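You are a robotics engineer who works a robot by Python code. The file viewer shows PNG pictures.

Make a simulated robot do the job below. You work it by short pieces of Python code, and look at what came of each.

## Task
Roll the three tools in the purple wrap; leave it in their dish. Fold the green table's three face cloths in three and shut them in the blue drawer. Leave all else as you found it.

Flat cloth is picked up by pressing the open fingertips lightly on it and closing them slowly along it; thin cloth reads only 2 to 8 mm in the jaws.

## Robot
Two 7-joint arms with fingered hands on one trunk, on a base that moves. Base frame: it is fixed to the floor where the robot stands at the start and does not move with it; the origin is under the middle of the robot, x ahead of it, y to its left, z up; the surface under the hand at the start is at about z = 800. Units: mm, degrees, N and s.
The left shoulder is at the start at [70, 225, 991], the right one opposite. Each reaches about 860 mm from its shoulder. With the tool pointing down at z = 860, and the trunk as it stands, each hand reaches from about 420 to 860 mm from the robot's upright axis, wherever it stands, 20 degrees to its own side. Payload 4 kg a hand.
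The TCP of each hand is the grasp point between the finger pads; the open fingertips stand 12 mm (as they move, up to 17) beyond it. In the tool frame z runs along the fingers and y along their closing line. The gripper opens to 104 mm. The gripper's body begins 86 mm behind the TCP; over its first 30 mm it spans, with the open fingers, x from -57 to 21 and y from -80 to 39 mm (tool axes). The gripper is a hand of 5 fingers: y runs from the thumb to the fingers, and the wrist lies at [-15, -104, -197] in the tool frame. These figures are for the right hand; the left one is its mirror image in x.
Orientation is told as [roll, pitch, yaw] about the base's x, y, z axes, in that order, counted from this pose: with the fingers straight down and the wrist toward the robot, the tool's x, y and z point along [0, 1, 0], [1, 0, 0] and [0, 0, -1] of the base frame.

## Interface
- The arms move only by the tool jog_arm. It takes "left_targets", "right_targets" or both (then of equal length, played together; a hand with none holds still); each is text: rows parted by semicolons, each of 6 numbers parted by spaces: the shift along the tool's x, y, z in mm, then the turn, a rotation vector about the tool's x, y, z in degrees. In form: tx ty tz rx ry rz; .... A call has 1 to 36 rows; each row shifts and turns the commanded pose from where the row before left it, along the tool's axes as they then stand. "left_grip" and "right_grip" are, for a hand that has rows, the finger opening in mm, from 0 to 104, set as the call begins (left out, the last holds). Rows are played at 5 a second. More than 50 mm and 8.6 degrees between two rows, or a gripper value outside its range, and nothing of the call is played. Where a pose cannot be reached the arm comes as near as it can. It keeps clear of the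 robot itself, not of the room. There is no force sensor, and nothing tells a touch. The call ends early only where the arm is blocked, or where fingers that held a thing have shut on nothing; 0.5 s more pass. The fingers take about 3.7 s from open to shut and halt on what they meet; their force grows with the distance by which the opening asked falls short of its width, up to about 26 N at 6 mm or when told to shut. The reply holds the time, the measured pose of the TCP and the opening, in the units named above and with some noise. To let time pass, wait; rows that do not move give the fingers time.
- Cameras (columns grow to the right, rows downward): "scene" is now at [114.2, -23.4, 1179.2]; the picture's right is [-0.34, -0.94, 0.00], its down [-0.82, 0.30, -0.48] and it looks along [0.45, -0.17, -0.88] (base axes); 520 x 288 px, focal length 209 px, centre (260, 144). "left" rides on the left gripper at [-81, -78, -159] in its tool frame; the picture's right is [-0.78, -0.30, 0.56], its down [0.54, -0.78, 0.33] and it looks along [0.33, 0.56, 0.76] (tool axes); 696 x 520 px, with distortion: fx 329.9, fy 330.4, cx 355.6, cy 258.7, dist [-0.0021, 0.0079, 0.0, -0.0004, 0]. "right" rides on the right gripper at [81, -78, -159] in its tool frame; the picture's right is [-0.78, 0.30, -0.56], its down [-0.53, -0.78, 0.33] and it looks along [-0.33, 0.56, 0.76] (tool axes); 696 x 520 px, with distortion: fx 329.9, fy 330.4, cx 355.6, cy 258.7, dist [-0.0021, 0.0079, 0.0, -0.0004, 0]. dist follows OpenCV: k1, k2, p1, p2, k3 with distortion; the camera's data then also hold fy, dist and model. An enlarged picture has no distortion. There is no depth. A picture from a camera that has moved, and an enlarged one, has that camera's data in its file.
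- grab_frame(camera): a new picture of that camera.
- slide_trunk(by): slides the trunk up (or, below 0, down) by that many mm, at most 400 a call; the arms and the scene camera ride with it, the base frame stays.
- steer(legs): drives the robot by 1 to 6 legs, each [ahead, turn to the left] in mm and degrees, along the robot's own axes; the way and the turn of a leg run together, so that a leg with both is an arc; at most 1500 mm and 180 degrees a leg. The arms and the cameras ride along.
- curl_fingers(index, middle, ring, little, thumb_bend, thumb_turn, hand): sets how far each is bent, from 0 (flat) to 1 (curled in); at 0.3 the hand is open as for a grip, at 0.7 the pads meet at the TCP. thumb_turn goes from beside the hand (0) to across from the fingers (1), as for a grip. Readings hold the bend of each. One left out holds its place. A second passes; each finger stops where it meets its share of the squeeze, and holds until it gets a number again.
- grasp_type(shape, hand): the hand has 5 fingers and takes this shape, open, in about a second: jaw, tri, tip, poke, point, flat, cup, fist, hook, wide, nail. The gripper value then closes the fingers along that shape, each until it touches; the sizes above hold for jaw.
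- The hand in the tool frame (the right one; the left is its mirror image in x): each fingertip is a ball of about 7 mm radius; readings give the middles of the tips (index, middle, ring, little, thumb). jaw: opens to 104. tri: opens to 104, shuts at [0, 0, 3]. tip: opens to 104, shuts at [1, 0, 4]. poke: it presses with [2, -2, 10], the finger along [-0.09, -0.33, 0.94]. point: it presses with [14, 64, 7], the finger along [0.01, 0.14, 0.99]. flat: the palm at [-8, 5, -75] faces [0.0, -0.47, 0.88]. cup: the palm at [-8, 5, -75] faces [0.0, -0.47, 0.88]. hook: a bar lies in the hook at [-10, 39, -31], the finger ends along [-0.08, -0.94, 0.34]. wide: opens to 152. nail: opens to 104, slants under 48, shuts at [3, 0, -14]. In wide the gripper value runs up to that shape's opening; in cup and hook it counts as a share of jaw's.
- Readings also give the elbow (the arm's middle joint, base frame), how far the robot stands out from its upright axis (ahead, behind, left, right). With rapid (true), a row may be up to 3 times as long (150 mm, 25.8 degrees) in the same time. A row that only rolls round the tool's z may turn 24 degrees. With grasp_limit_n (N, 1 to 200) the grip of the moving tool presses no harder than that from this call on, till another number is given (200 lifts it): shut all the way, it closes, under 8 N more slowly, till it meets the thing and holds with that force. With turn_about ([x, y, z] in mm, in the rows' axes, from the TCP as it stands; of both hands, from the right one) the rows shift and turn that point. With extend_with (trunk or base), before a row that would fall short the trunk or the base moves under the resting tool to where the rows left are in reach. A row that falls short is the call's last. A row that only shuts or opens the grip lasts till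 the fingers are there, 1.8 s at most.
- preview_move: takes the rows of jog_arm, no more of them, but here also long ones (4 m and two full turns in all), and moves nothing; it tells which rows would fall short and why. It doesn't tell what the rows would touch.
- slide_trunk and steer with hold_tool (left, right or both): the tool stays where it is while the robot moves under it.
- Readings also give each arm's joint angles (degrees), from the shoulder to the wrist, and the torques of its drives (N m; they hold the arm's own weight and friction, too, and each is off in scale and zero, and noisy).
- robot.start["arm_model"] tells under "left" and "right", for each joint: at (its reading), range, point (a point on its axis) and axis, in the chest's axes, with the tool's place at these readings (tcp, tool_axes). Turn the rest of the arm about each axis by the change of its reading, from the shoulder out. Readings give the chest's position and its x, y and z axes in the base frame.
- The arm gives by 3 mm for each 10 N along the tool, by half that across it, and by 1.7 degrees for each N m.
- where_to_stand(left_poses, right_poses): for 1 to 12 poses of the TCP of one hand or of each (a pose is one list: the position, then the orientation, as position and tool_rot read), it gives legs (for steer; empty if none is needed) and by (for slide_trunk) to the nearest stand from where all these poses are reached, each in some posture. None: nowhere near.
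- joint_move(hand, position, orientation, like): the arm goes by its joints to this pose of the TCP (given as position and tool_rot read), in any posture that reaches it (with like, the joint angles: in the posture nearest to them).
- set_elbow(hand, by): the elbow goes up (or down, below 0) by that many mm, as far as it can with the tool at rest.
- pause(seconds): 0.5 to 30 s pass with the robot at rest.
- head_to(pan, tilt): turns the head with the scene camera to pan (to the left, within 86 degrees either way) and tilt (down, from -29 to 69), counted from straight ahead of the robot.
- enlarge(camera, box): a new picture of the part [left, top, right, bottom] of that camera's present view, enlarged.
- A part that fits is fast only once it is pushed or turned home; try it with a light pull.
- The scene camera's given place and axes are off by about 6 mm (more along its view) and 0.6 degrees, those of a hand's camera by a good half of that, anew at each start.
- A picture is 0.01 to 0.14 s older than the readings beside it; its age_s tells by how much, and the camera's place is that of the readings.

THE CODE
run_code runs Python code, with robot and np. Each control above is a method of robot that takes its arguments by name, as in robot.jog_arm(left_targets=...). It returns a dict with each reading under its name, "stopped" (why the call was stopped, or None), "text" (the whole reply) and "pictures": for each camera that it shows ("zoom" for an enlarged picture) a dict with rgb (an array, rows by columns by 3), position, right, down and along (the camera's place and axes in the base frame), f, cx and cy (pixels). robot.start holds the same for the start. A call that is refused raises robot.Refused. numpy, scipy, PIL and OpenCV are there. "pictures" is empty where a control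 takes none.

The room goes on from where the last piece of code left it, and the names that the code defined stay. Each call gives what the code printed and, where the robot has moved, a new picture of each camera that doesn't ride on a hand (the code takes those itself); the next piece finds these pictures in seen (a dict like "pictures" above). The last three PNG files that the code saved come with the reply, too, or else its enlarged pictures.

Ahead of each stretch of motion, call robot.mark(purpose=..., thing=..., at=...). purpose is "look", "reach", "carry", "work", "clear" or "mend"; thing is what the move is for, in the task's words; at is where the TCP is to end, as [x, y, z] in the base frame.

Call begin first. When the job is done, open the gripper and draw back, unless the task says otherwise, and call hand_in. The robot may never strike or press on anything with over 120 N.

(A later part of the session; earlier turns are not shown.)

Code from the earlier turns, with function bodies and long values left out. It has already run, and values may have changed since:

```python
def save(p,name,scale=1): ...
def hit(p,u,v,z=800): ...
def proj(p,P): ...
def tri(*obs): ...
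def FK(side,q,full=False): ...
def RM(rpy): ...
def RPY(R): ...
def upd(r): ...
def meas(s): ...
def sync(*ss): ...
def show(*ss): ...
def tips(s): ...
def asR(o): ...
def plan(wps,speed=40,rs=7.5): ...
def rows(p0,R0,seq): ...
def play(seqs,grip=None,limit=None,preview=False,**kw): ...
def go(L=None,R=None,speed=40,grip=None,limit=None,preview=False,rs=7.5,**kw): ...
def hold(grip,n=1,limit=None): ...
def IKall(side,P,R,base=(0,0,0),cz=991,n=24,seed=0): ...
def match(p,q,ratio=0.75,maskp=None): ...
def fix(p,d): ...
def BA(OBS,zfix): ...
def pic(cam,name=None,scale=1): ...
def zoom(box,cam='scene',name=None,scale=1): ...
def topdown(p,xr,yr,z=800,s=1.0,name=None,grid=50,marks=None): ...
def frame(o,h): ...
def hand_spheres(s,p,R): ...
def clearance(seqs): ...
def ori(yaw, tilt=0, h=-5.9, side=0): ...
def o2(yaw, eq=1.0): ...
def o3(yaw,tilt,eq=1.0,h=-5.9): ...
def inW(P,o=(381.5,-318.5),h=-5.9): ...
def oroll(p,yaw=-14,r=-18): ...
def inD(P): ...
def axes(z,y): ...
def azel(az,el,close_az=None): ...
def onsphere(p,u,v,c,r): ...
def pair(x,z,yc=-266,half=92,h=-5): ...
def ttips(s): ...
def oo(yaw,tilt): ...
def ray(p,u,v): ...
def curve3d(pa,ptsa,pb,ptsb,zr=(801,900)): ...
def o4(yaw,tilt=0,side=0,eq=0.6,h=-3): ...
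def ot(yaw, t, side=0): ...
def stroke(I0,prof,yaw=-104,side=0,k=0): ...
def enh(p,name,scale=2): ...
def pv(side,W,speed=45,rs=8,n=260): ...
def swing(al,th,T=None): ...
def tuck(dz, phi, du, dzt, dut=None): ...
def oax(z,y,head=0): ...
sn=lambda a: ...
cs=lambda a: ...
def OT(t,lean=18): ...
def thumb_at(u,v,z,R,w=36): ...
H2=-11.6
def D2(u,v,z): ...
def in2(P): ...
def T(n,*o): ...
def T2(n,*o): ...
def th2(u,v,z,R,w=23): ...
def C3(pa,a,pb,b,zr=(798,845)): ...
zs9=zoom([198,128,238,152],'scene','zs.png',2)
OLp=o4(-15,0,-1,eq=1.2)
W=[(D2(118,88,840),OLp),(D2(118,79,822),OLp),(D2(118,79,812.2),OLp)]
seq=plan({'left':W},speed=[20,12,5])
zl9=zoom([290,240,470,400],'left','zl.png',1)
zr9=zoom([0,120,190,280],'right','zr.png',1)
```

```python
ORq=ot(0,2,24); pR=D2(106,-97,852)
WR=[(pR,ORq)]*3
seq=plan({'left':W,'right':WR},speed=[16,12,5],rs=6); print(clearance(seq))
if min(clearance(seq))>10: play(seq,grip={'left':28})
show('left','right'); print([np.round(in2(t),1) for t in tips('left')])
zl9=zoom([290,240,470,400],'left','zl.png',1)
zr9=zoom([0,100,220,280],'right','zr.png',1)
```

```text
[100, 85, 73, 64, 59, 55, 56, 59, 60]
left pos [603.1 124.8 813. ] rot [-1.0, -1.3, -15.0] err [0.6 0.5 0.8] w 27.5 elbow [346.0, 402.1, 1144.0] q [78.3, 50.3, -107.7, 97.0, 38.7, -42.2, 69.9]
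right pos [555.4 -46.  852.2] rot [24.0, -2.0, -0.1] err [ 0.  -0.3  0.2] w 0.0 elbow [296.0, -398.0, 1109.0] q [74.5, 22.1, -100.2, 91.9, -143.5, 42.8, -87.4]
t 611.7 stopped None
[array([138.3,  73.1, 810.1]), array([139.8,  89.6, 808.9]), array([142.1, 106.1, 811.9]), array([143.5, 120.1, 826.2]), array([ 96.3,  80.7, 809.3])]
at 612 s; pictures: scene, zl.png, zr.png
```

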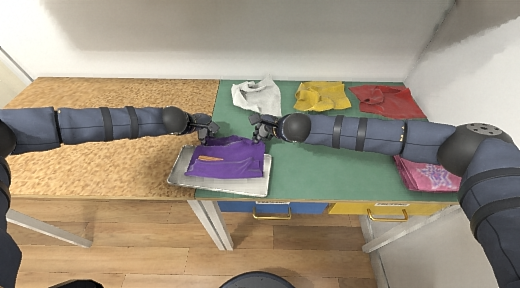

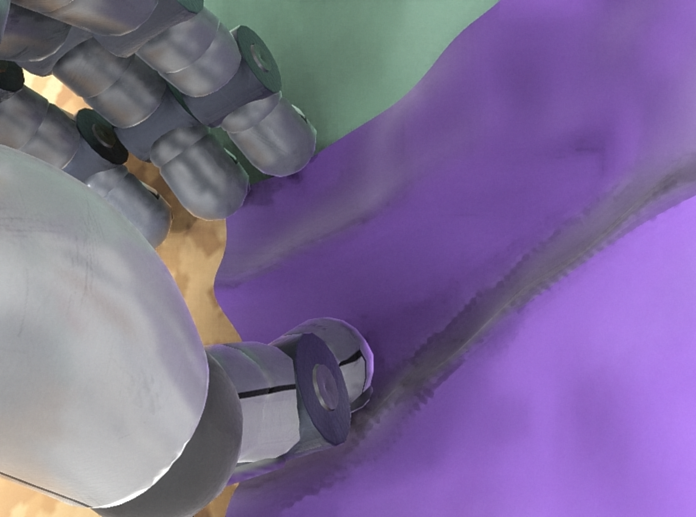

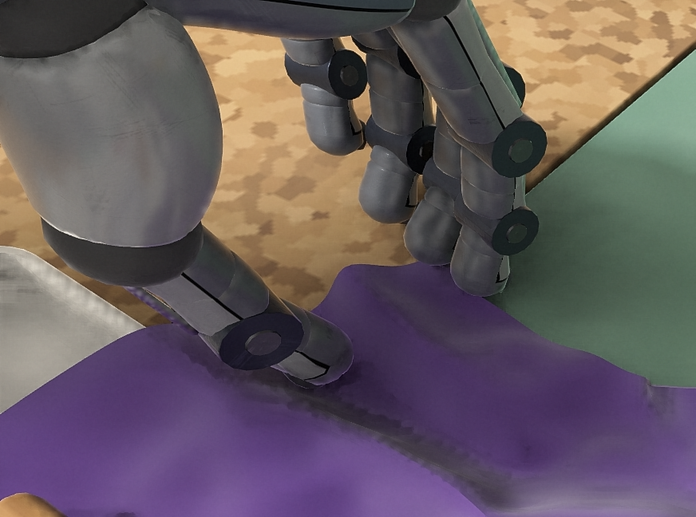

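```python
OLp2=o4(-15,0,1.5,eq=-0.2)
go(L=[(D2(115,78,813.5),OLp2),(D2(114.5,78,811.4),OLp2)],speed=2.5,rs=2)
show('left'); print([np.round(in2(t),1) for t in tips('left')])
sq=[(D2(114.5-min(i,4)*0.8,78,811.4),OLp2) for i in range(9)]
play({'left':sq},grip={'left':0},limit=14)
show('left'); t=np.array(ttips('left')); print(t,np.linalg.norm(t[0]-t[4]).round(1))
zl9=zoom([290,240,470,400],'left','zl.png',1)
zr9=zoom([0,100,220,280],'right','zr.png',1)
```

```text
left pos [599.1 124.4 812.4] rot [1.5, 0.1, -15.0] err [0.2 0.4 1. ] w 27.7 elbow [351.0, 397.0, 1145.0] q [78.9, 49.1, -108.1, 97.4, 39.5, -45.6, 69.0]
t 612.8 stopped None
[array([134.4,  72.1, 808.8]), array([135.8,  88.6, 808.3]), array([138.3, 105. , 812. ]), array([139.9, 118.2, 826.8]), array([ 92.3,  79.7, 809.2])]
left pos [596.4 124.4 813. ] rot [1.5, 0.1, -15.1] err [ 0.7 -0.3  1.6] w 0.0 elbow [349.0, 398.0, 1145.0] q [78.9, 49.5, -108.0, 98.0, 39.2, -45.8, 69.2]
t 616.1 stopped None
[[ -4.6   5.2   5. ]
 [ 12.7   2.7   5.3]
 [ 28.   -1.2   1.2]
 [ 41.8   2.4 -12.1]
 [  1.3  -6.2   4.5]] 12.8
at 616 s; pictures: scene, zl.png, zr.png
```

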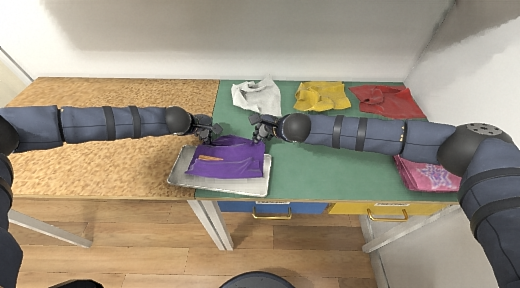

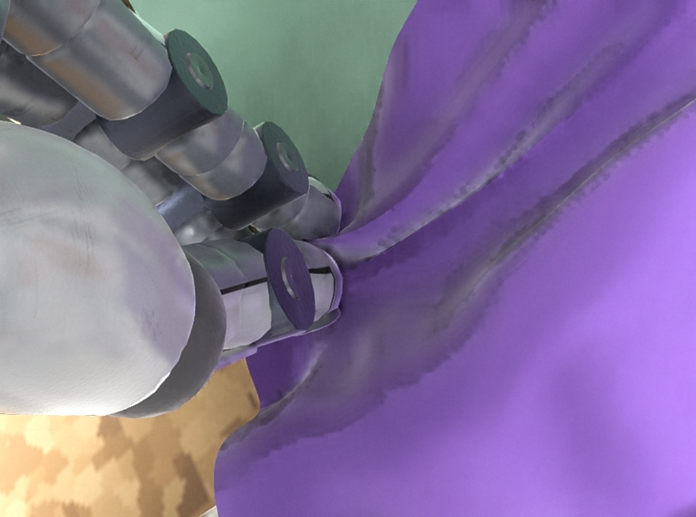

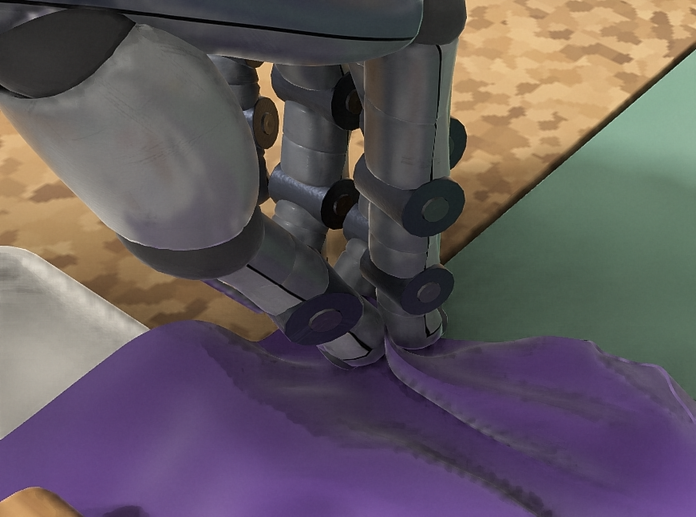

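```python
zs8=zoom([165,120,285,200],'scene','zs.png',2); pl=pic('left','l.png',1); pr=pic('right','r.png',1)
print('crease',[np.round(in2(hit(zs8,u/2,v/2,808)),0) for u,v in [(229,400),(320,408),(420,420),(520,424),(620,421),(792,412)]])
print('wood',[np.round(in2(hit(zs8,u/2,v/2,822)),0) for u,v in [(340,255),(508,282)]])
print('inner edge',[np.round(in2(hit(zs8,u/2,v/2,822)),0) for u,v in [(310,282),(420,290),(520,290),(620,290),(690,266),(765,256)]])
```

```text
crease [array([-36., 113., 808.]), array([-35.,  72., 808.]), array([-34.,  27., 808.]), array([-30., -17., 808.]), array([-23., -60., 808.]), array([  -8., -134.,  808.])]
wood [array([ 37.,  83., 822.]), array([ 33.,   2., 822.])]
inner edge [array([ 21.,  92., 822.]), array([ 23.,  41., 822.]), array([ 29.,  -4., 822.]), array([ 36., -49., 822.]), array([ 53., -78., 822.]), array([  63., -112.,  822.])]
at 616 s; pictures: zs.png, l.png, r.png
```

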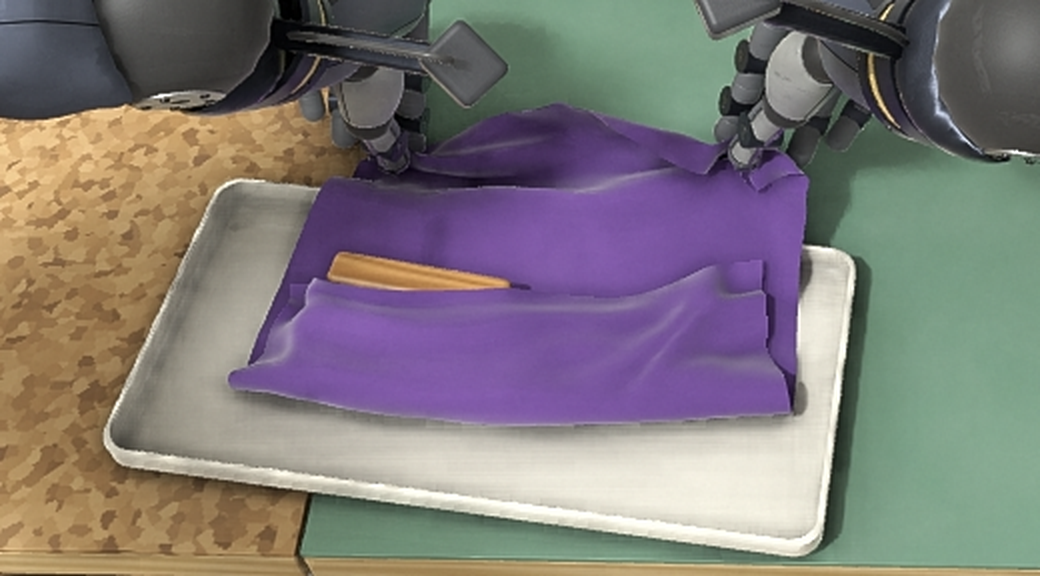

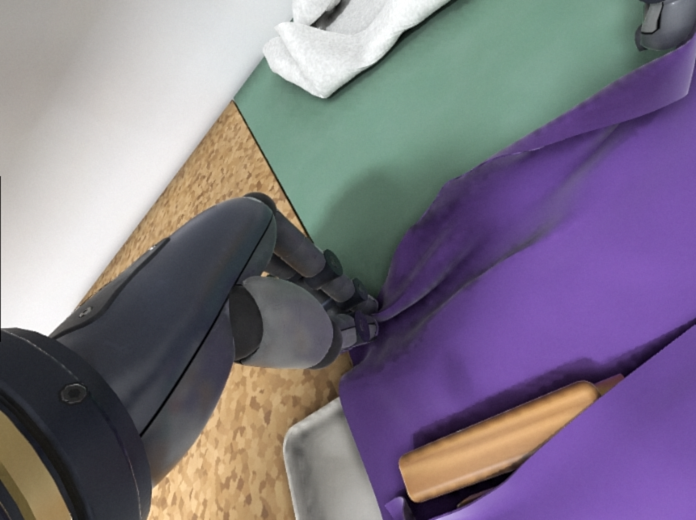

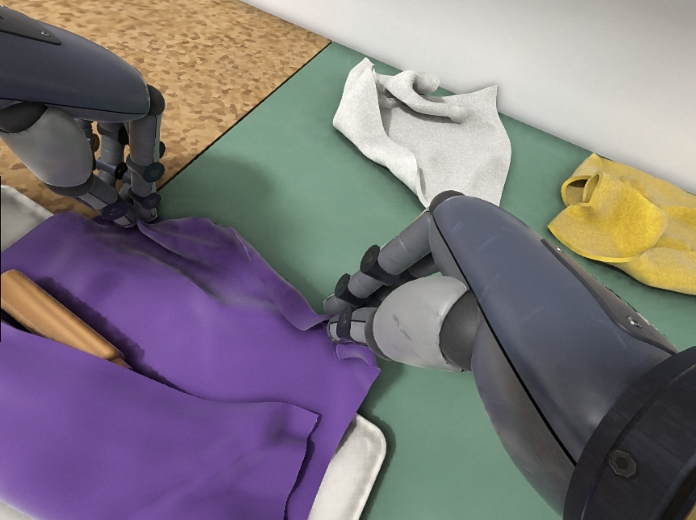

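```python
WL=[(D2(106,80,832),o4(-14,0,-2)),(D2(88,83,862),o4(-13,0,-5)),(D2(58,85,888),o4(-12,0,-6)),(D2(30,86,898),o4(-12,0,-6))]
WR=[(D2(102,-98,856),ORq),(D2(90,-100,868),ORq),(D2(68,-103,882),ORq),(D2(42,-104,888),ORq)]
seq=plan({'left':WL,'right':WR},speed=[10,13,13,9],rs=5); print(clearance(seq))
robot.mark(purpose='work',thing='purple wrap',at=WL[-1][0].tolist())
play(seq)
show('left','right')
zs8=zoom([165,115,285,195],'scene','zs.png',2); pl=pic('left','l.png',1); pr=pic('right','r.png',1)
```

```text
[54, 55, 57, 59, 62, 64, 65, 67, 69, 69, 70, 70]
left pos [517.4 149.  897.9] rot [-5.7, -1.7, -11.9] err [-0.3  0.1 -0.1] w 0.0 elbow [279.0, 470.0, 1177.0] q [83.7, 67.6, -104.2, 122.3, 40.9, -51.6, 73.2]
right pos [491.3 -39.3 888.1] rot [24.1, -2.1, -0.1] err [0.  0.4 0.1] w 0.0 elbow [283.0, -422.0, 1117.0] q [75.2, 26.9, -98.5, 108.8, -147.9, 53.8, -80.4]
t 619.0 stopped None
at 619 s; pictures: scene, zs.png, l.png, r.png
```

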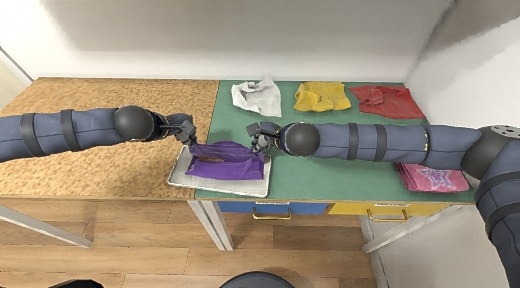

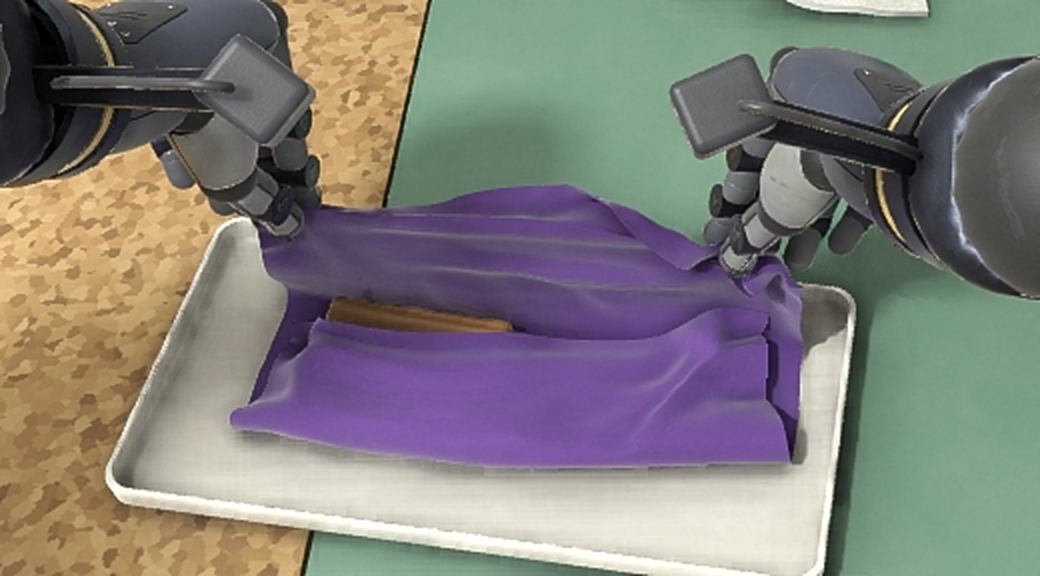

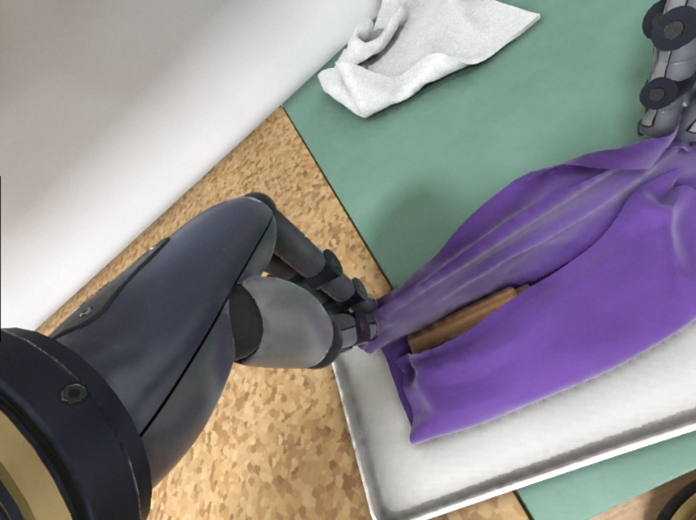

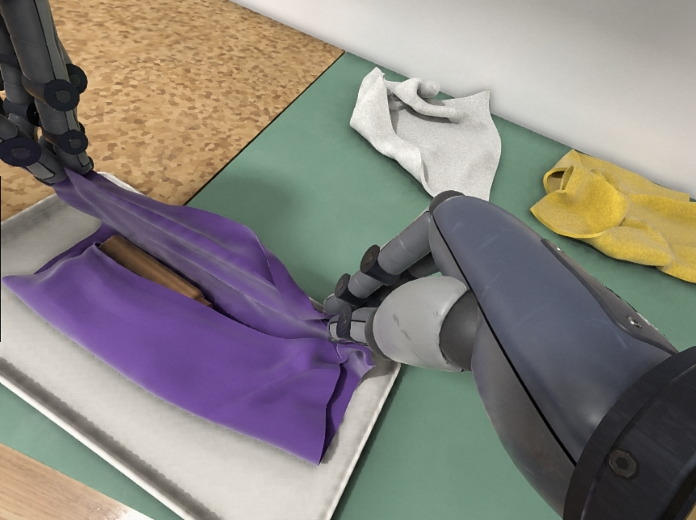

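```python
print('wood',[np.round(in2(hit(zs8,u/2,v/2,822)),0) for u,v in [(333,298),(510,320)]], np.round(in2(hit(pr,115,235,822))),np.round(in2(hit(pl,408,335,822))))
T('far edge mid',(zs8,284,92),(pr,248,229),(pl,528,174))
WL=[(D2(24,89,907),o4(-12,0,-6))]
WR=[(D2(34,-108,897),ORq)]
go(L=WL,R=WR,speed=5)
zs8=zoom([165,115,285,195],'scene','zs.png',2); pl=pic('left','l.png',1); pr=pic('right','r.png',1)
```

```text
wood [array([ 34.,  86., 822.]), array([ 33.,   2., 822.])] [ 33.  84. 822.] [ 35.  83. 822.]
far edge mid [515.6  30.6 902.7] [1.0, 0.8, 0.2] [ 51.7 -30.3 902.7]
at 621 s; pictures: scene, zs.png, l.png, r.png
```

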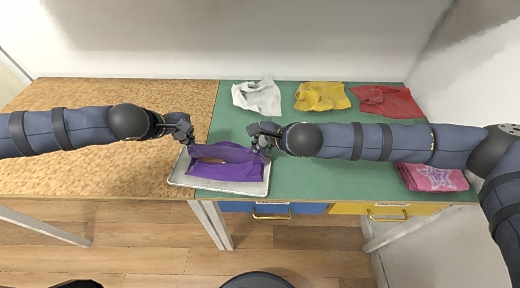

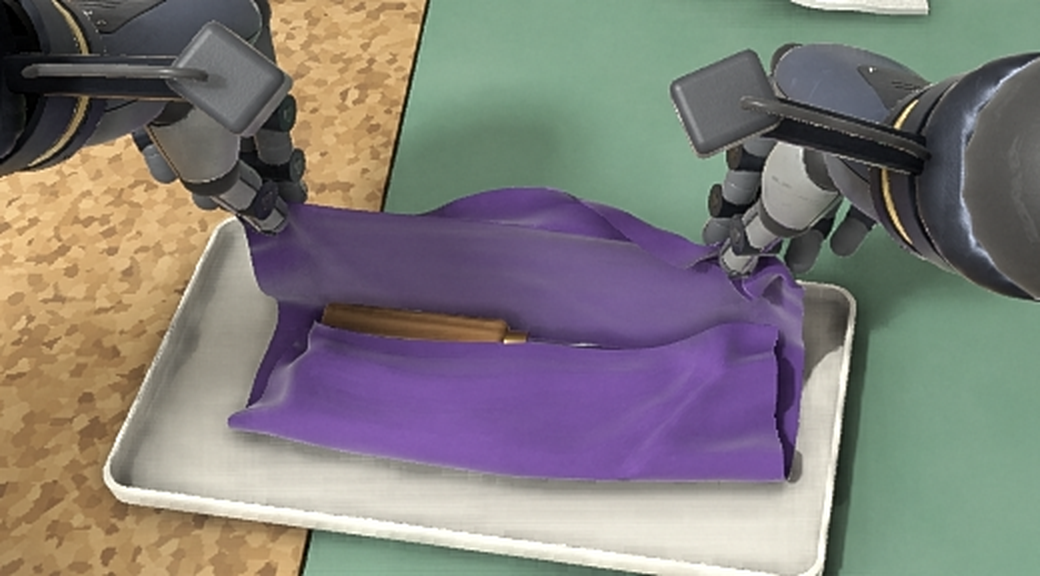

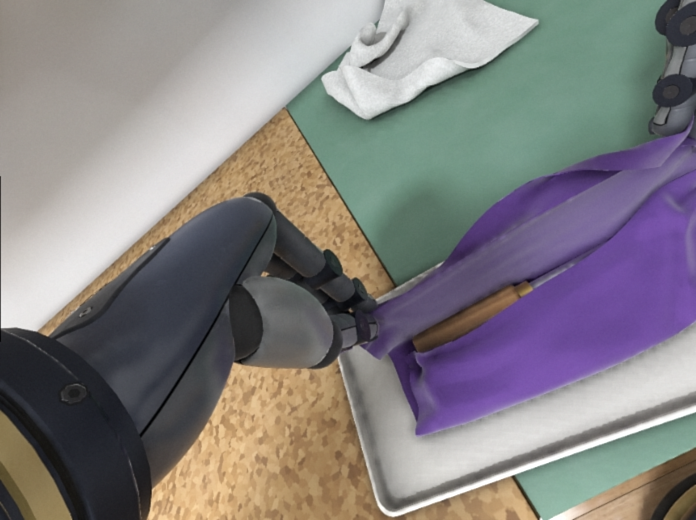

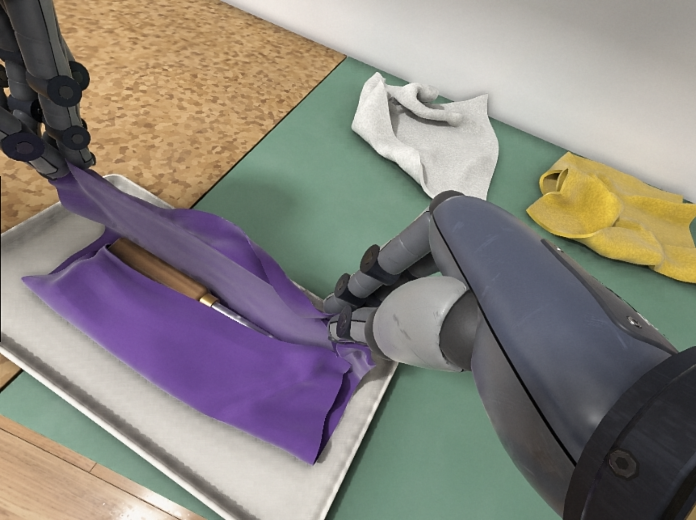

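```python
zr9=zoom([70,200,350,400],'right','zr.png',2)
zl9=zoom([380,220,640,440],'left','zl.png',2)
```

```text
at 625 s; pictures: zr.png, zl.png
```

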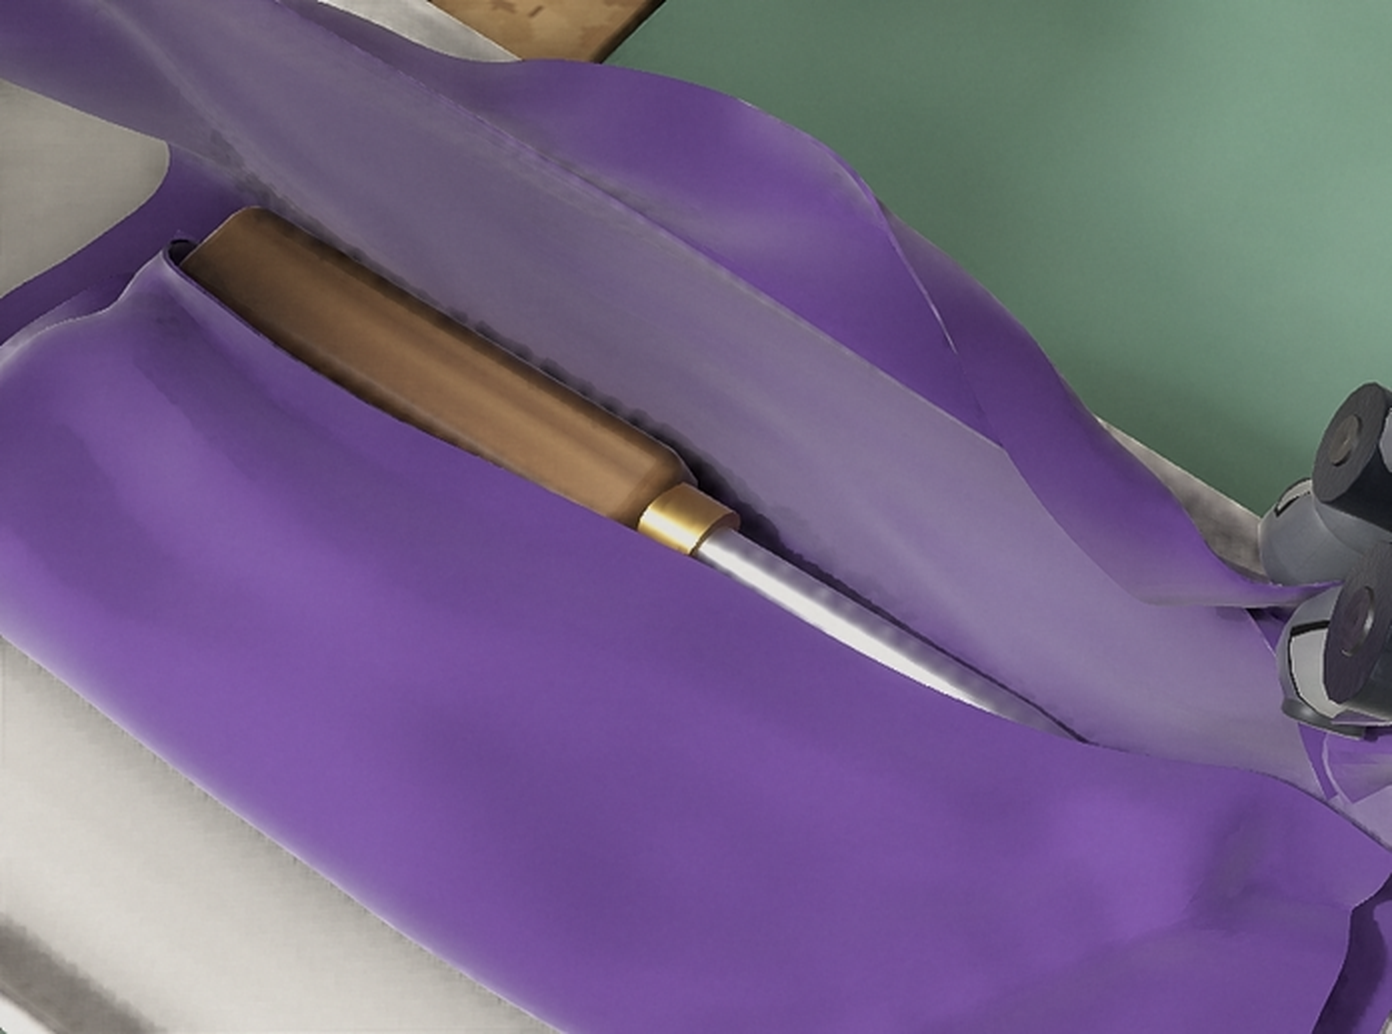

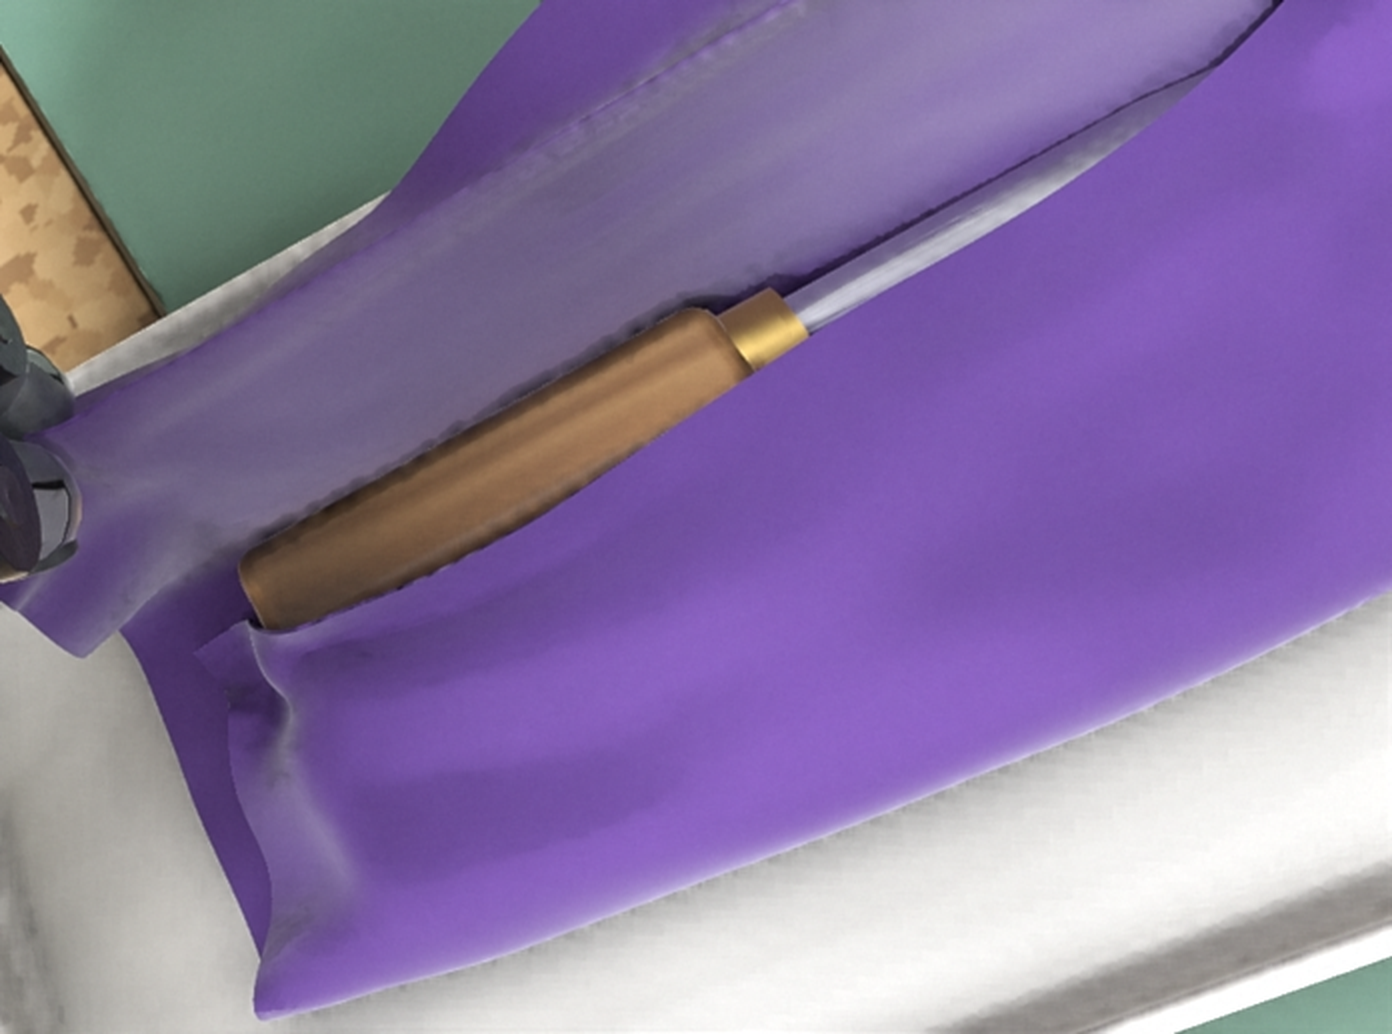

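```python
T2('wood butt far-top',(zr9,250,208),(zl9,243,565))
T2('wood neck far-top',(zr9,678,460),(zl9,703,310))
T2('ferrule end centre',(zr9,715,535),(zl9,792,310))
T2('inner peak',(zr9,168,246),(zl9,247,621))
T2('crease L',(zl9,257,1015),(pr,42,552))
C3(zr9,[(120,165),(170,197),(230,227),(320,264),(400,305),(480,350),(545,371)],zl9,[(135,315),(165,309),(210,288),(260,263),(320,225),(376,186),(410,165),(480,126),(540,90),(605,38),(640,2)])
```

```text
wood butt far-top [513.6 147.4 824.1] [0.3, 0.3] [ 26.3  83.7 824.1]
wood neck far-top [499.9  66.5 824.3] [0.2, 0.2] [ 29.1   1.7 824.3]
ferrule end centre [492.8  56.8 819.9] [0.1, 0.1] [ 24.1  -9.2 819.9]
inner peak [503.7 151.9 825.7] [1.2, 1.2] [ 15.7  86.2 825.7]
crease L [461.  185.6 818.6] [1.1, 1.1] [-32.9 110.6 818.6]
[([6, 52, 844], '1.3'), ([8, 40, 836], '3.0'), ([19, 42, 798], '2.3'), ([14, -7, 836], '0.7'), ([28, -20, 798], '1.7'), ([24, -55, 816], '0.3'), ([28, -75, 820], '0.4')]
at 625 s; pictures: none, as the robot has not moved
```

```python
WL=[(D2(60,87,890),o4(-12,0,-6)),(D2(92,85,855),o4(-13,0,-4)),(D2(103,84,824),o4(-14,0,-2))]
WR=[(D2(58,-106,888),ORq),(D2(82,-104,872),ORq),(D2(92,-104,862),ORq)]
seq=plan({'left':WL,'right':WR},speed=[14,16,12],rs=5); print(clearance(seq))
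robot.mark(purpose='mend',thing='purple wrap',at=WL[-1][0].tolist())
play(seq)
hold({'left':20},3)
OSv=oax((sn(8),-sn(14),-cs(14)),(0,-1,0),H2)
W=[(D2(100,92,856),o4(-30,0,-2)),(D2(50,108,862),o4(-70,-8,3)),(D2(4,108,852),OSv)]
seq=plan({'left':W},speed=[16,25,20],rs=8); print(clearance(seq)); play(seq,grip={'left':24})
show('left')
zl9=zoom([290,200,500,400],'left','zl.png',2)
zr9=zoom([0,230,260,450],'right','zr.png',1)
zs8=zoom([165,125,285,205],'scene','zs.png',2)
```

```text
[75, 74, 73, 71, 69, 68, 68, 69, 71]
[79, 93, 108, 124, 143, 149, 147, 147, 149, 152, 156, 160]
left pos [496.8 176.4 852. ] rot [8.5, -13.6, -103.3] err [0.1 0.8 0. ] w 23.0 elbow [277.0, 469.0, 1153.0] q [74.4, 67.1, -100.9, 90.7, 142.3, -51.3, -103.7]
t 631.6 stopped None
at 632 s; pictures: scene, zl.png, zr.png, zs.png
```

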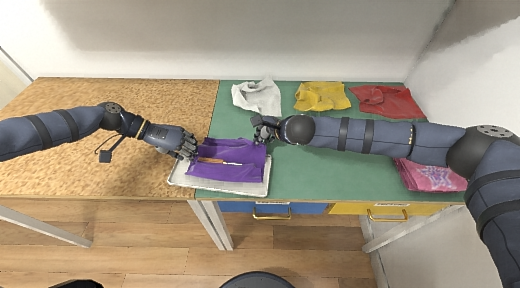

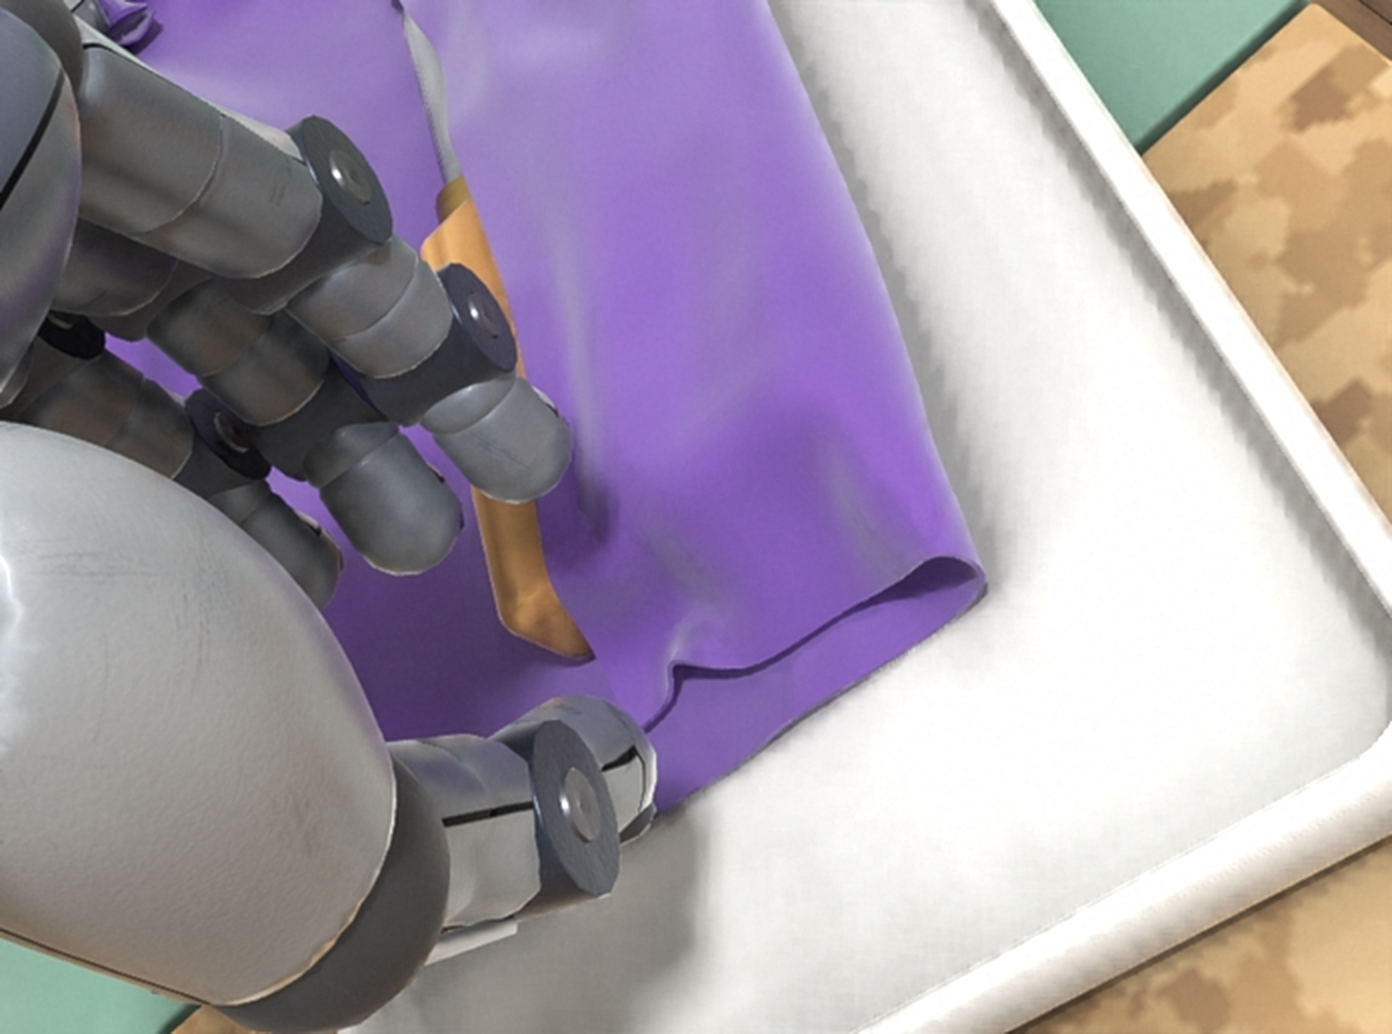

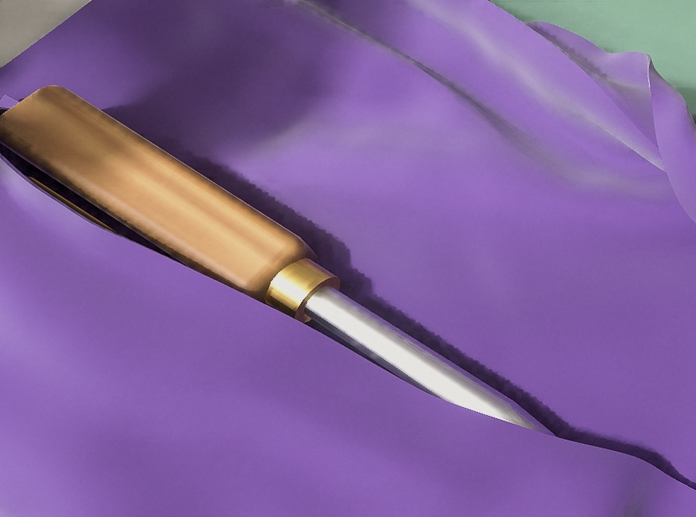

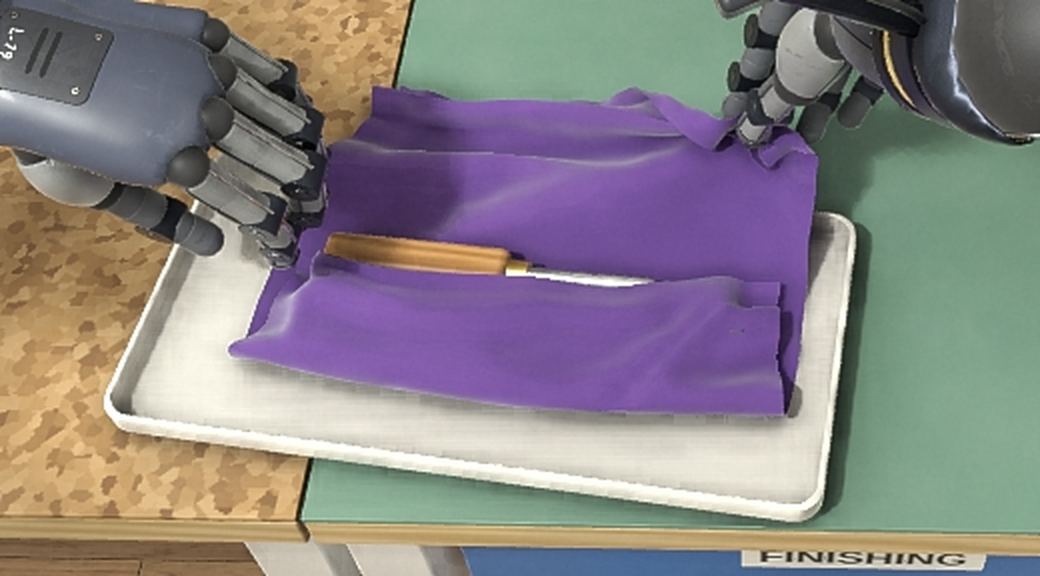

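```python
zs9=zoom([182,150,222,182],'scene','zs.png',2)
zl7=zoom([360,260,490,370],'left','zl.png',1)
print(zs9['rgb'].shape)
```

```text
(288, 520, 3)
at 632 s; pictures: zs.png, zl.png
```

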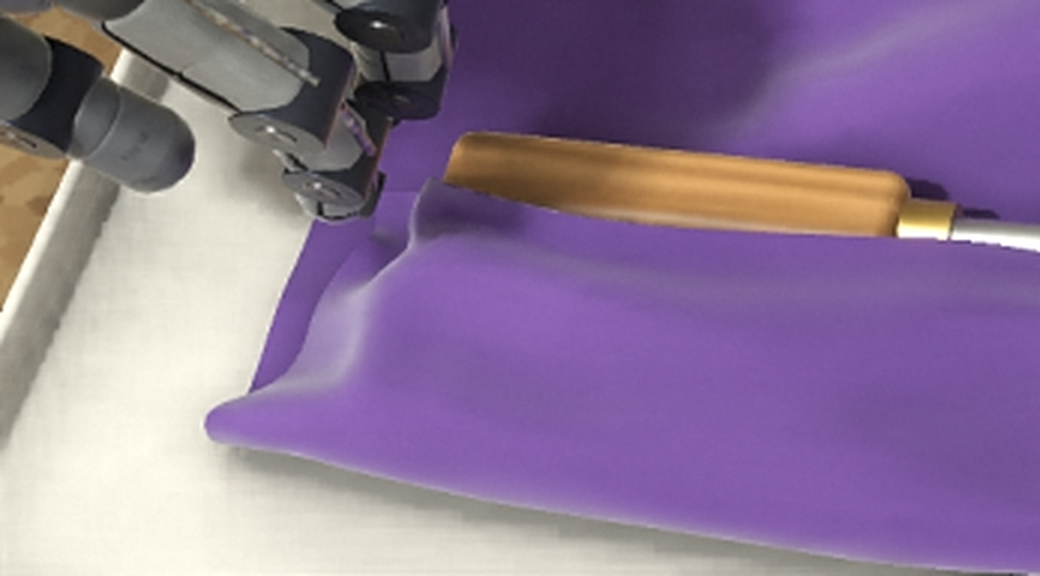

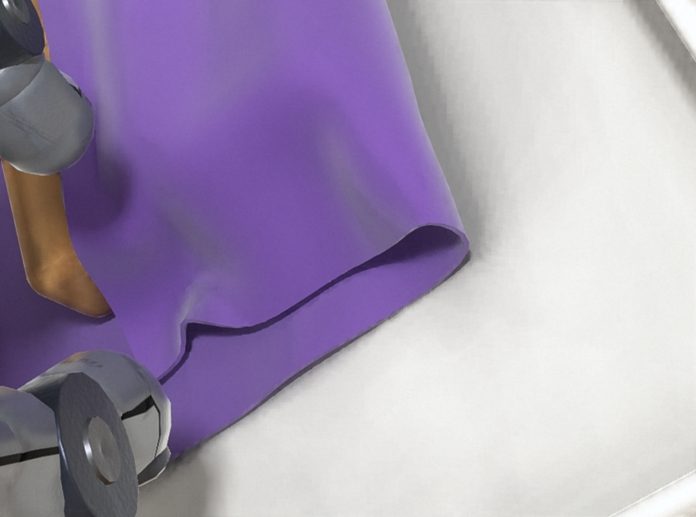

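```python
print('side edge'); C3(zl7,[(160,380),(183,345),(188,320),(240,328),(300,303),(370,260),(410,232),(435,223),(465,238)],zs9,[(190,96),(186,112),(184,117),(170,135),(158,150),(150,175),(140,190),(120,198),(104,208),(104,218),(112,222)],zr=(800,840))
T('wood butt far-top',(zl7,28,280),(zs9,233,67),(zr9,45,86))
T('wood neck far-top',(zs9,450,88),(zr9,303,243))
print('free edge'); C3(zl9,[(297,327),(277,295),(270,260),(262,185),(250,135),(235,95),(228,75)],zs9,[(215,89),(245,97),(280,106),(330,112),(400,117),(450,119),(519,126)],zr=(800,840))
print(np.round(in2(zl7['position'])))
```

```text
side edge
[([22, 102, 808], '0.4'), ([15, 100, 810], '0.4'), ([12, 99, 812], '0.6'), ([5, 103, 810], '0.4'), ([-5, 105, 810], '0.6'), ([-17, 106, 810], '0.7'), ([-26, 109, 815], '0.2'), ([-31, 112, 817], '0.6'), ([-32, 113, 813], '0.6')]
wood butt far-top [516.8 146.4 822.6] [1.5, 0.7, 1.1] [ 29.6  83.4 822.6]
wood neck far-top [503.6  67.1 819.1] [0.6, 0.6] [ 32.6   3.1 819.1]
free edge
[([24, 90, 812], '0.3'), ([20, 87, 824], '5.1'), ([13, 83, 832], '1.7'), ([7, 62, 836], '0.1'), ([5, 45, 840], '1.7'), ([7, 25, 840], '5.3'), ([16, -2, 830], '6.0')]
[-96. 224. 974.]
at 632 s; pictures: none, as the robot has not moved
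```

```python
print(np.round(in2(zr9['position'])))
C3(zr9,[(2,155),(30,184),(80,215),(130,240),(200,272),(270,305),(320,333),(400,378),(460,406)],zl9,[(297,327),(277,295),(270,260),(262,185),(250,135),(235,95),(228,75),(225,45),(215,25),(203,5)],zr=(810,845))
pr=pic('right','r.png',1)
```

```text
[  12. -112. 1030.]
[([12, 64, 832], '0.8'), ([10, 53, 832], '0.5'), ([11, 38, 832], '0.6'), ([12, 26, 831], '0.2'), ([15, 9, 830], '0.2'), ([17, -8, 827], '0.6'), ([19, -20, 824], '0.3'), ([20, -43, 827], '0.1'), ([22, -58, 825], '3.9')]
at 632 s; pictures: r.png
```

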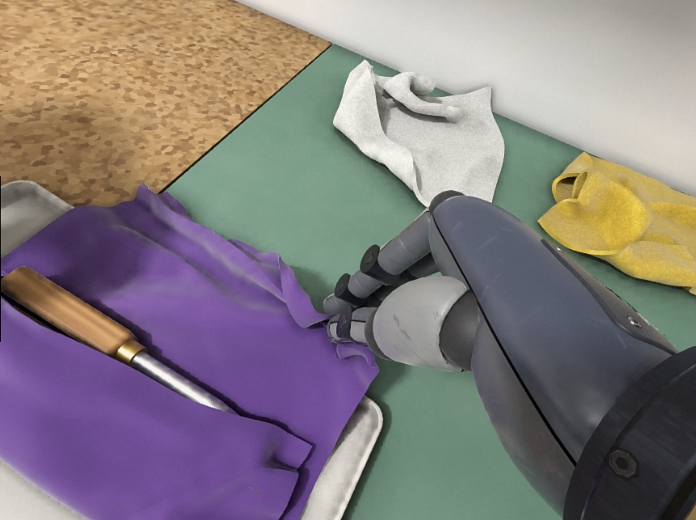

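```python
OLi=o4(-13,0,0,eq=-0.6)
W=[(D2(4,80,856),o4(-55,-4,0)),(D2(3,54,846),OLi),(D2(2.5,52,834),OLi)]
seq=plan({'left':W},speed=[20,20,5],rs=8); print(clearance(seq))
robot.mark(purpose='reach',thing='purple wrap',at=W[-1][0].tolist())
if min(clearance(seq))>8: play(seq,grip={'left':29})
show('left'); print([np.round(in2(t),1) for t in tips('left')])
zl9=zoom([290,220,490,400],'left','zl.png',1)
zr9=zoom([0,200,200,400],'right','zr.png',1)
```

```text
[155, 151, 147, 143, 139, 137, 135, 127, 107, 87, 69, 60, 60, 62]
left pos [484.4 121.6 834.9] rot [-0.2, 0.6, -13.0] err [0.5 0.5 0.9] w 27.7 elbow [308.0, 441.0, 1138.0] q [73.2, 59.4, -103.7, 122.8, 28.6, -60.3, 80.8]
t 635.0 stopped None
[array([ 24.3,  46.3, 831.1]), array([ 25.2,  63. , 830.4]), array([ 25.7,  79.5, 834.8]), array([ 28.2,  95.2, 846.8]), array([-18.9,  52.8, 832. ])]
at 635 s; pictures: scene, zl.png, zr.png
```

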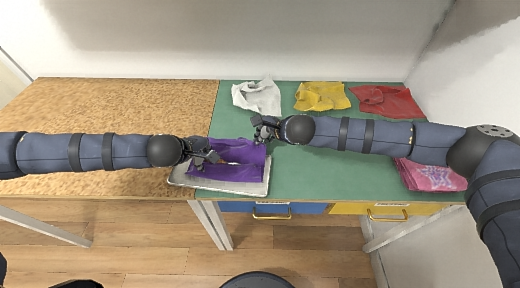

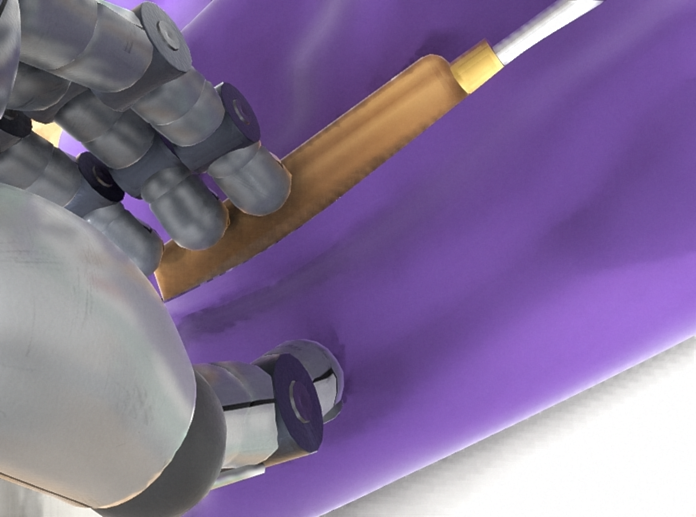

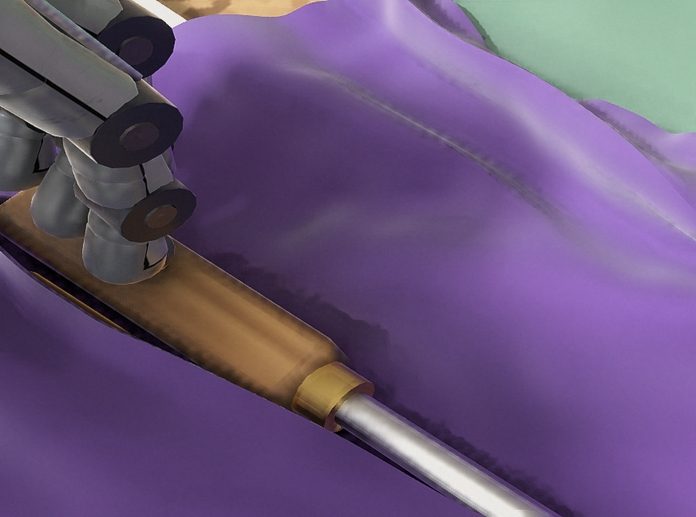

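```python
OLi=o4(-13,0,0.5,eq=-1.8)
sq=[(D2(2.5,52,833.7),OLi)]*9
play({'left':sq},grip={'left':0},limit=14)
show('left'); t=np.array(ttips('left')); print(t,np.linalg.norm(t[0]-t[4]).round(1))
zl9=zoom([290,220,490,400],'left','zl.png',1)
zr9=zoom([0,200,200,400],'right','zr.png',1)
```

```text
left pos [484.  121.8 834.6] rot [0.7, 1.8, -13.0] err [0.1 0.7 0.9] w 0.0 elbow [312.0, 438.0, 1139.0] q [73.8, 58.7, -103.8, 122.4, 30.4, -61.4, 79.8]
t 637.3 stopped None
[[ -9.3  -1.9   3.3]
 [ 10.4   0.6   3.7]
 [ 27.3  -1.1   1. ]
 [ 43.3   1.6 -12.8]
 [  0.4   2.7   2.3]] 10.8
at 638 s; pictures: scene, zl.png, zr.png
```

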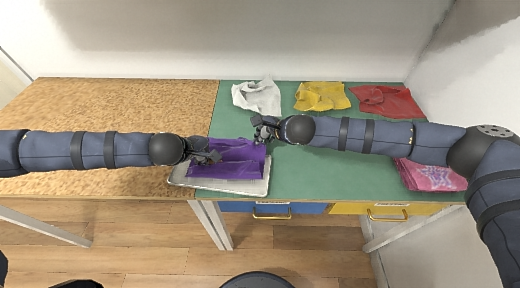

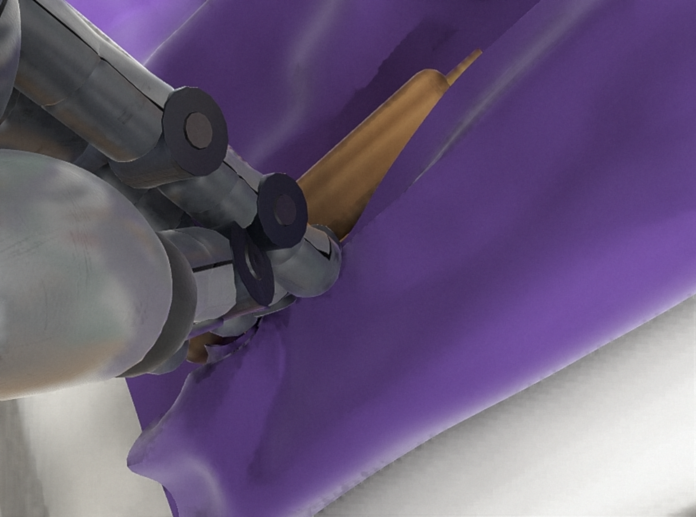

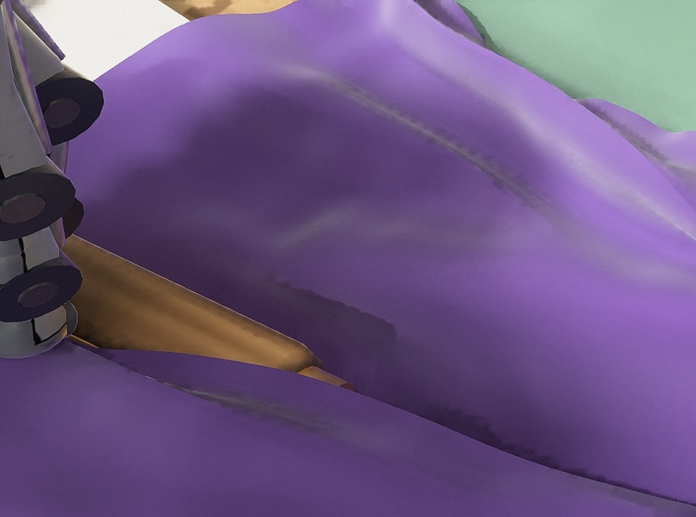

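```python
robot.mark(purpose='work',thing='purple wrap',at=D2(-4,52,850).tolist())
go(L=[(D2(-4,52,850),OLi)],speed=7)
show('left')
zl9=zoom([290,220,490,420],'left','zl.png',1)
zr9=zoom([0,200,200,400],'right','zr.png',1)
zs8=zoom([175,140,275,195],'scene','zs.png',2)
```

```text
left pos [478.4 123.2 850. ] rot [0.7, 1.8, -13.0] err [0.8 0.8 0. ] w 0.0 elbow [307.0, 443.0, 1145.0] q [75.1, 60.0, -102.8, 125.0, 32.1, -63.1, 78.9]
t 638.7 stopped None
at 639 s; pictures: scene, zl.png, zr.png, zs.png
```

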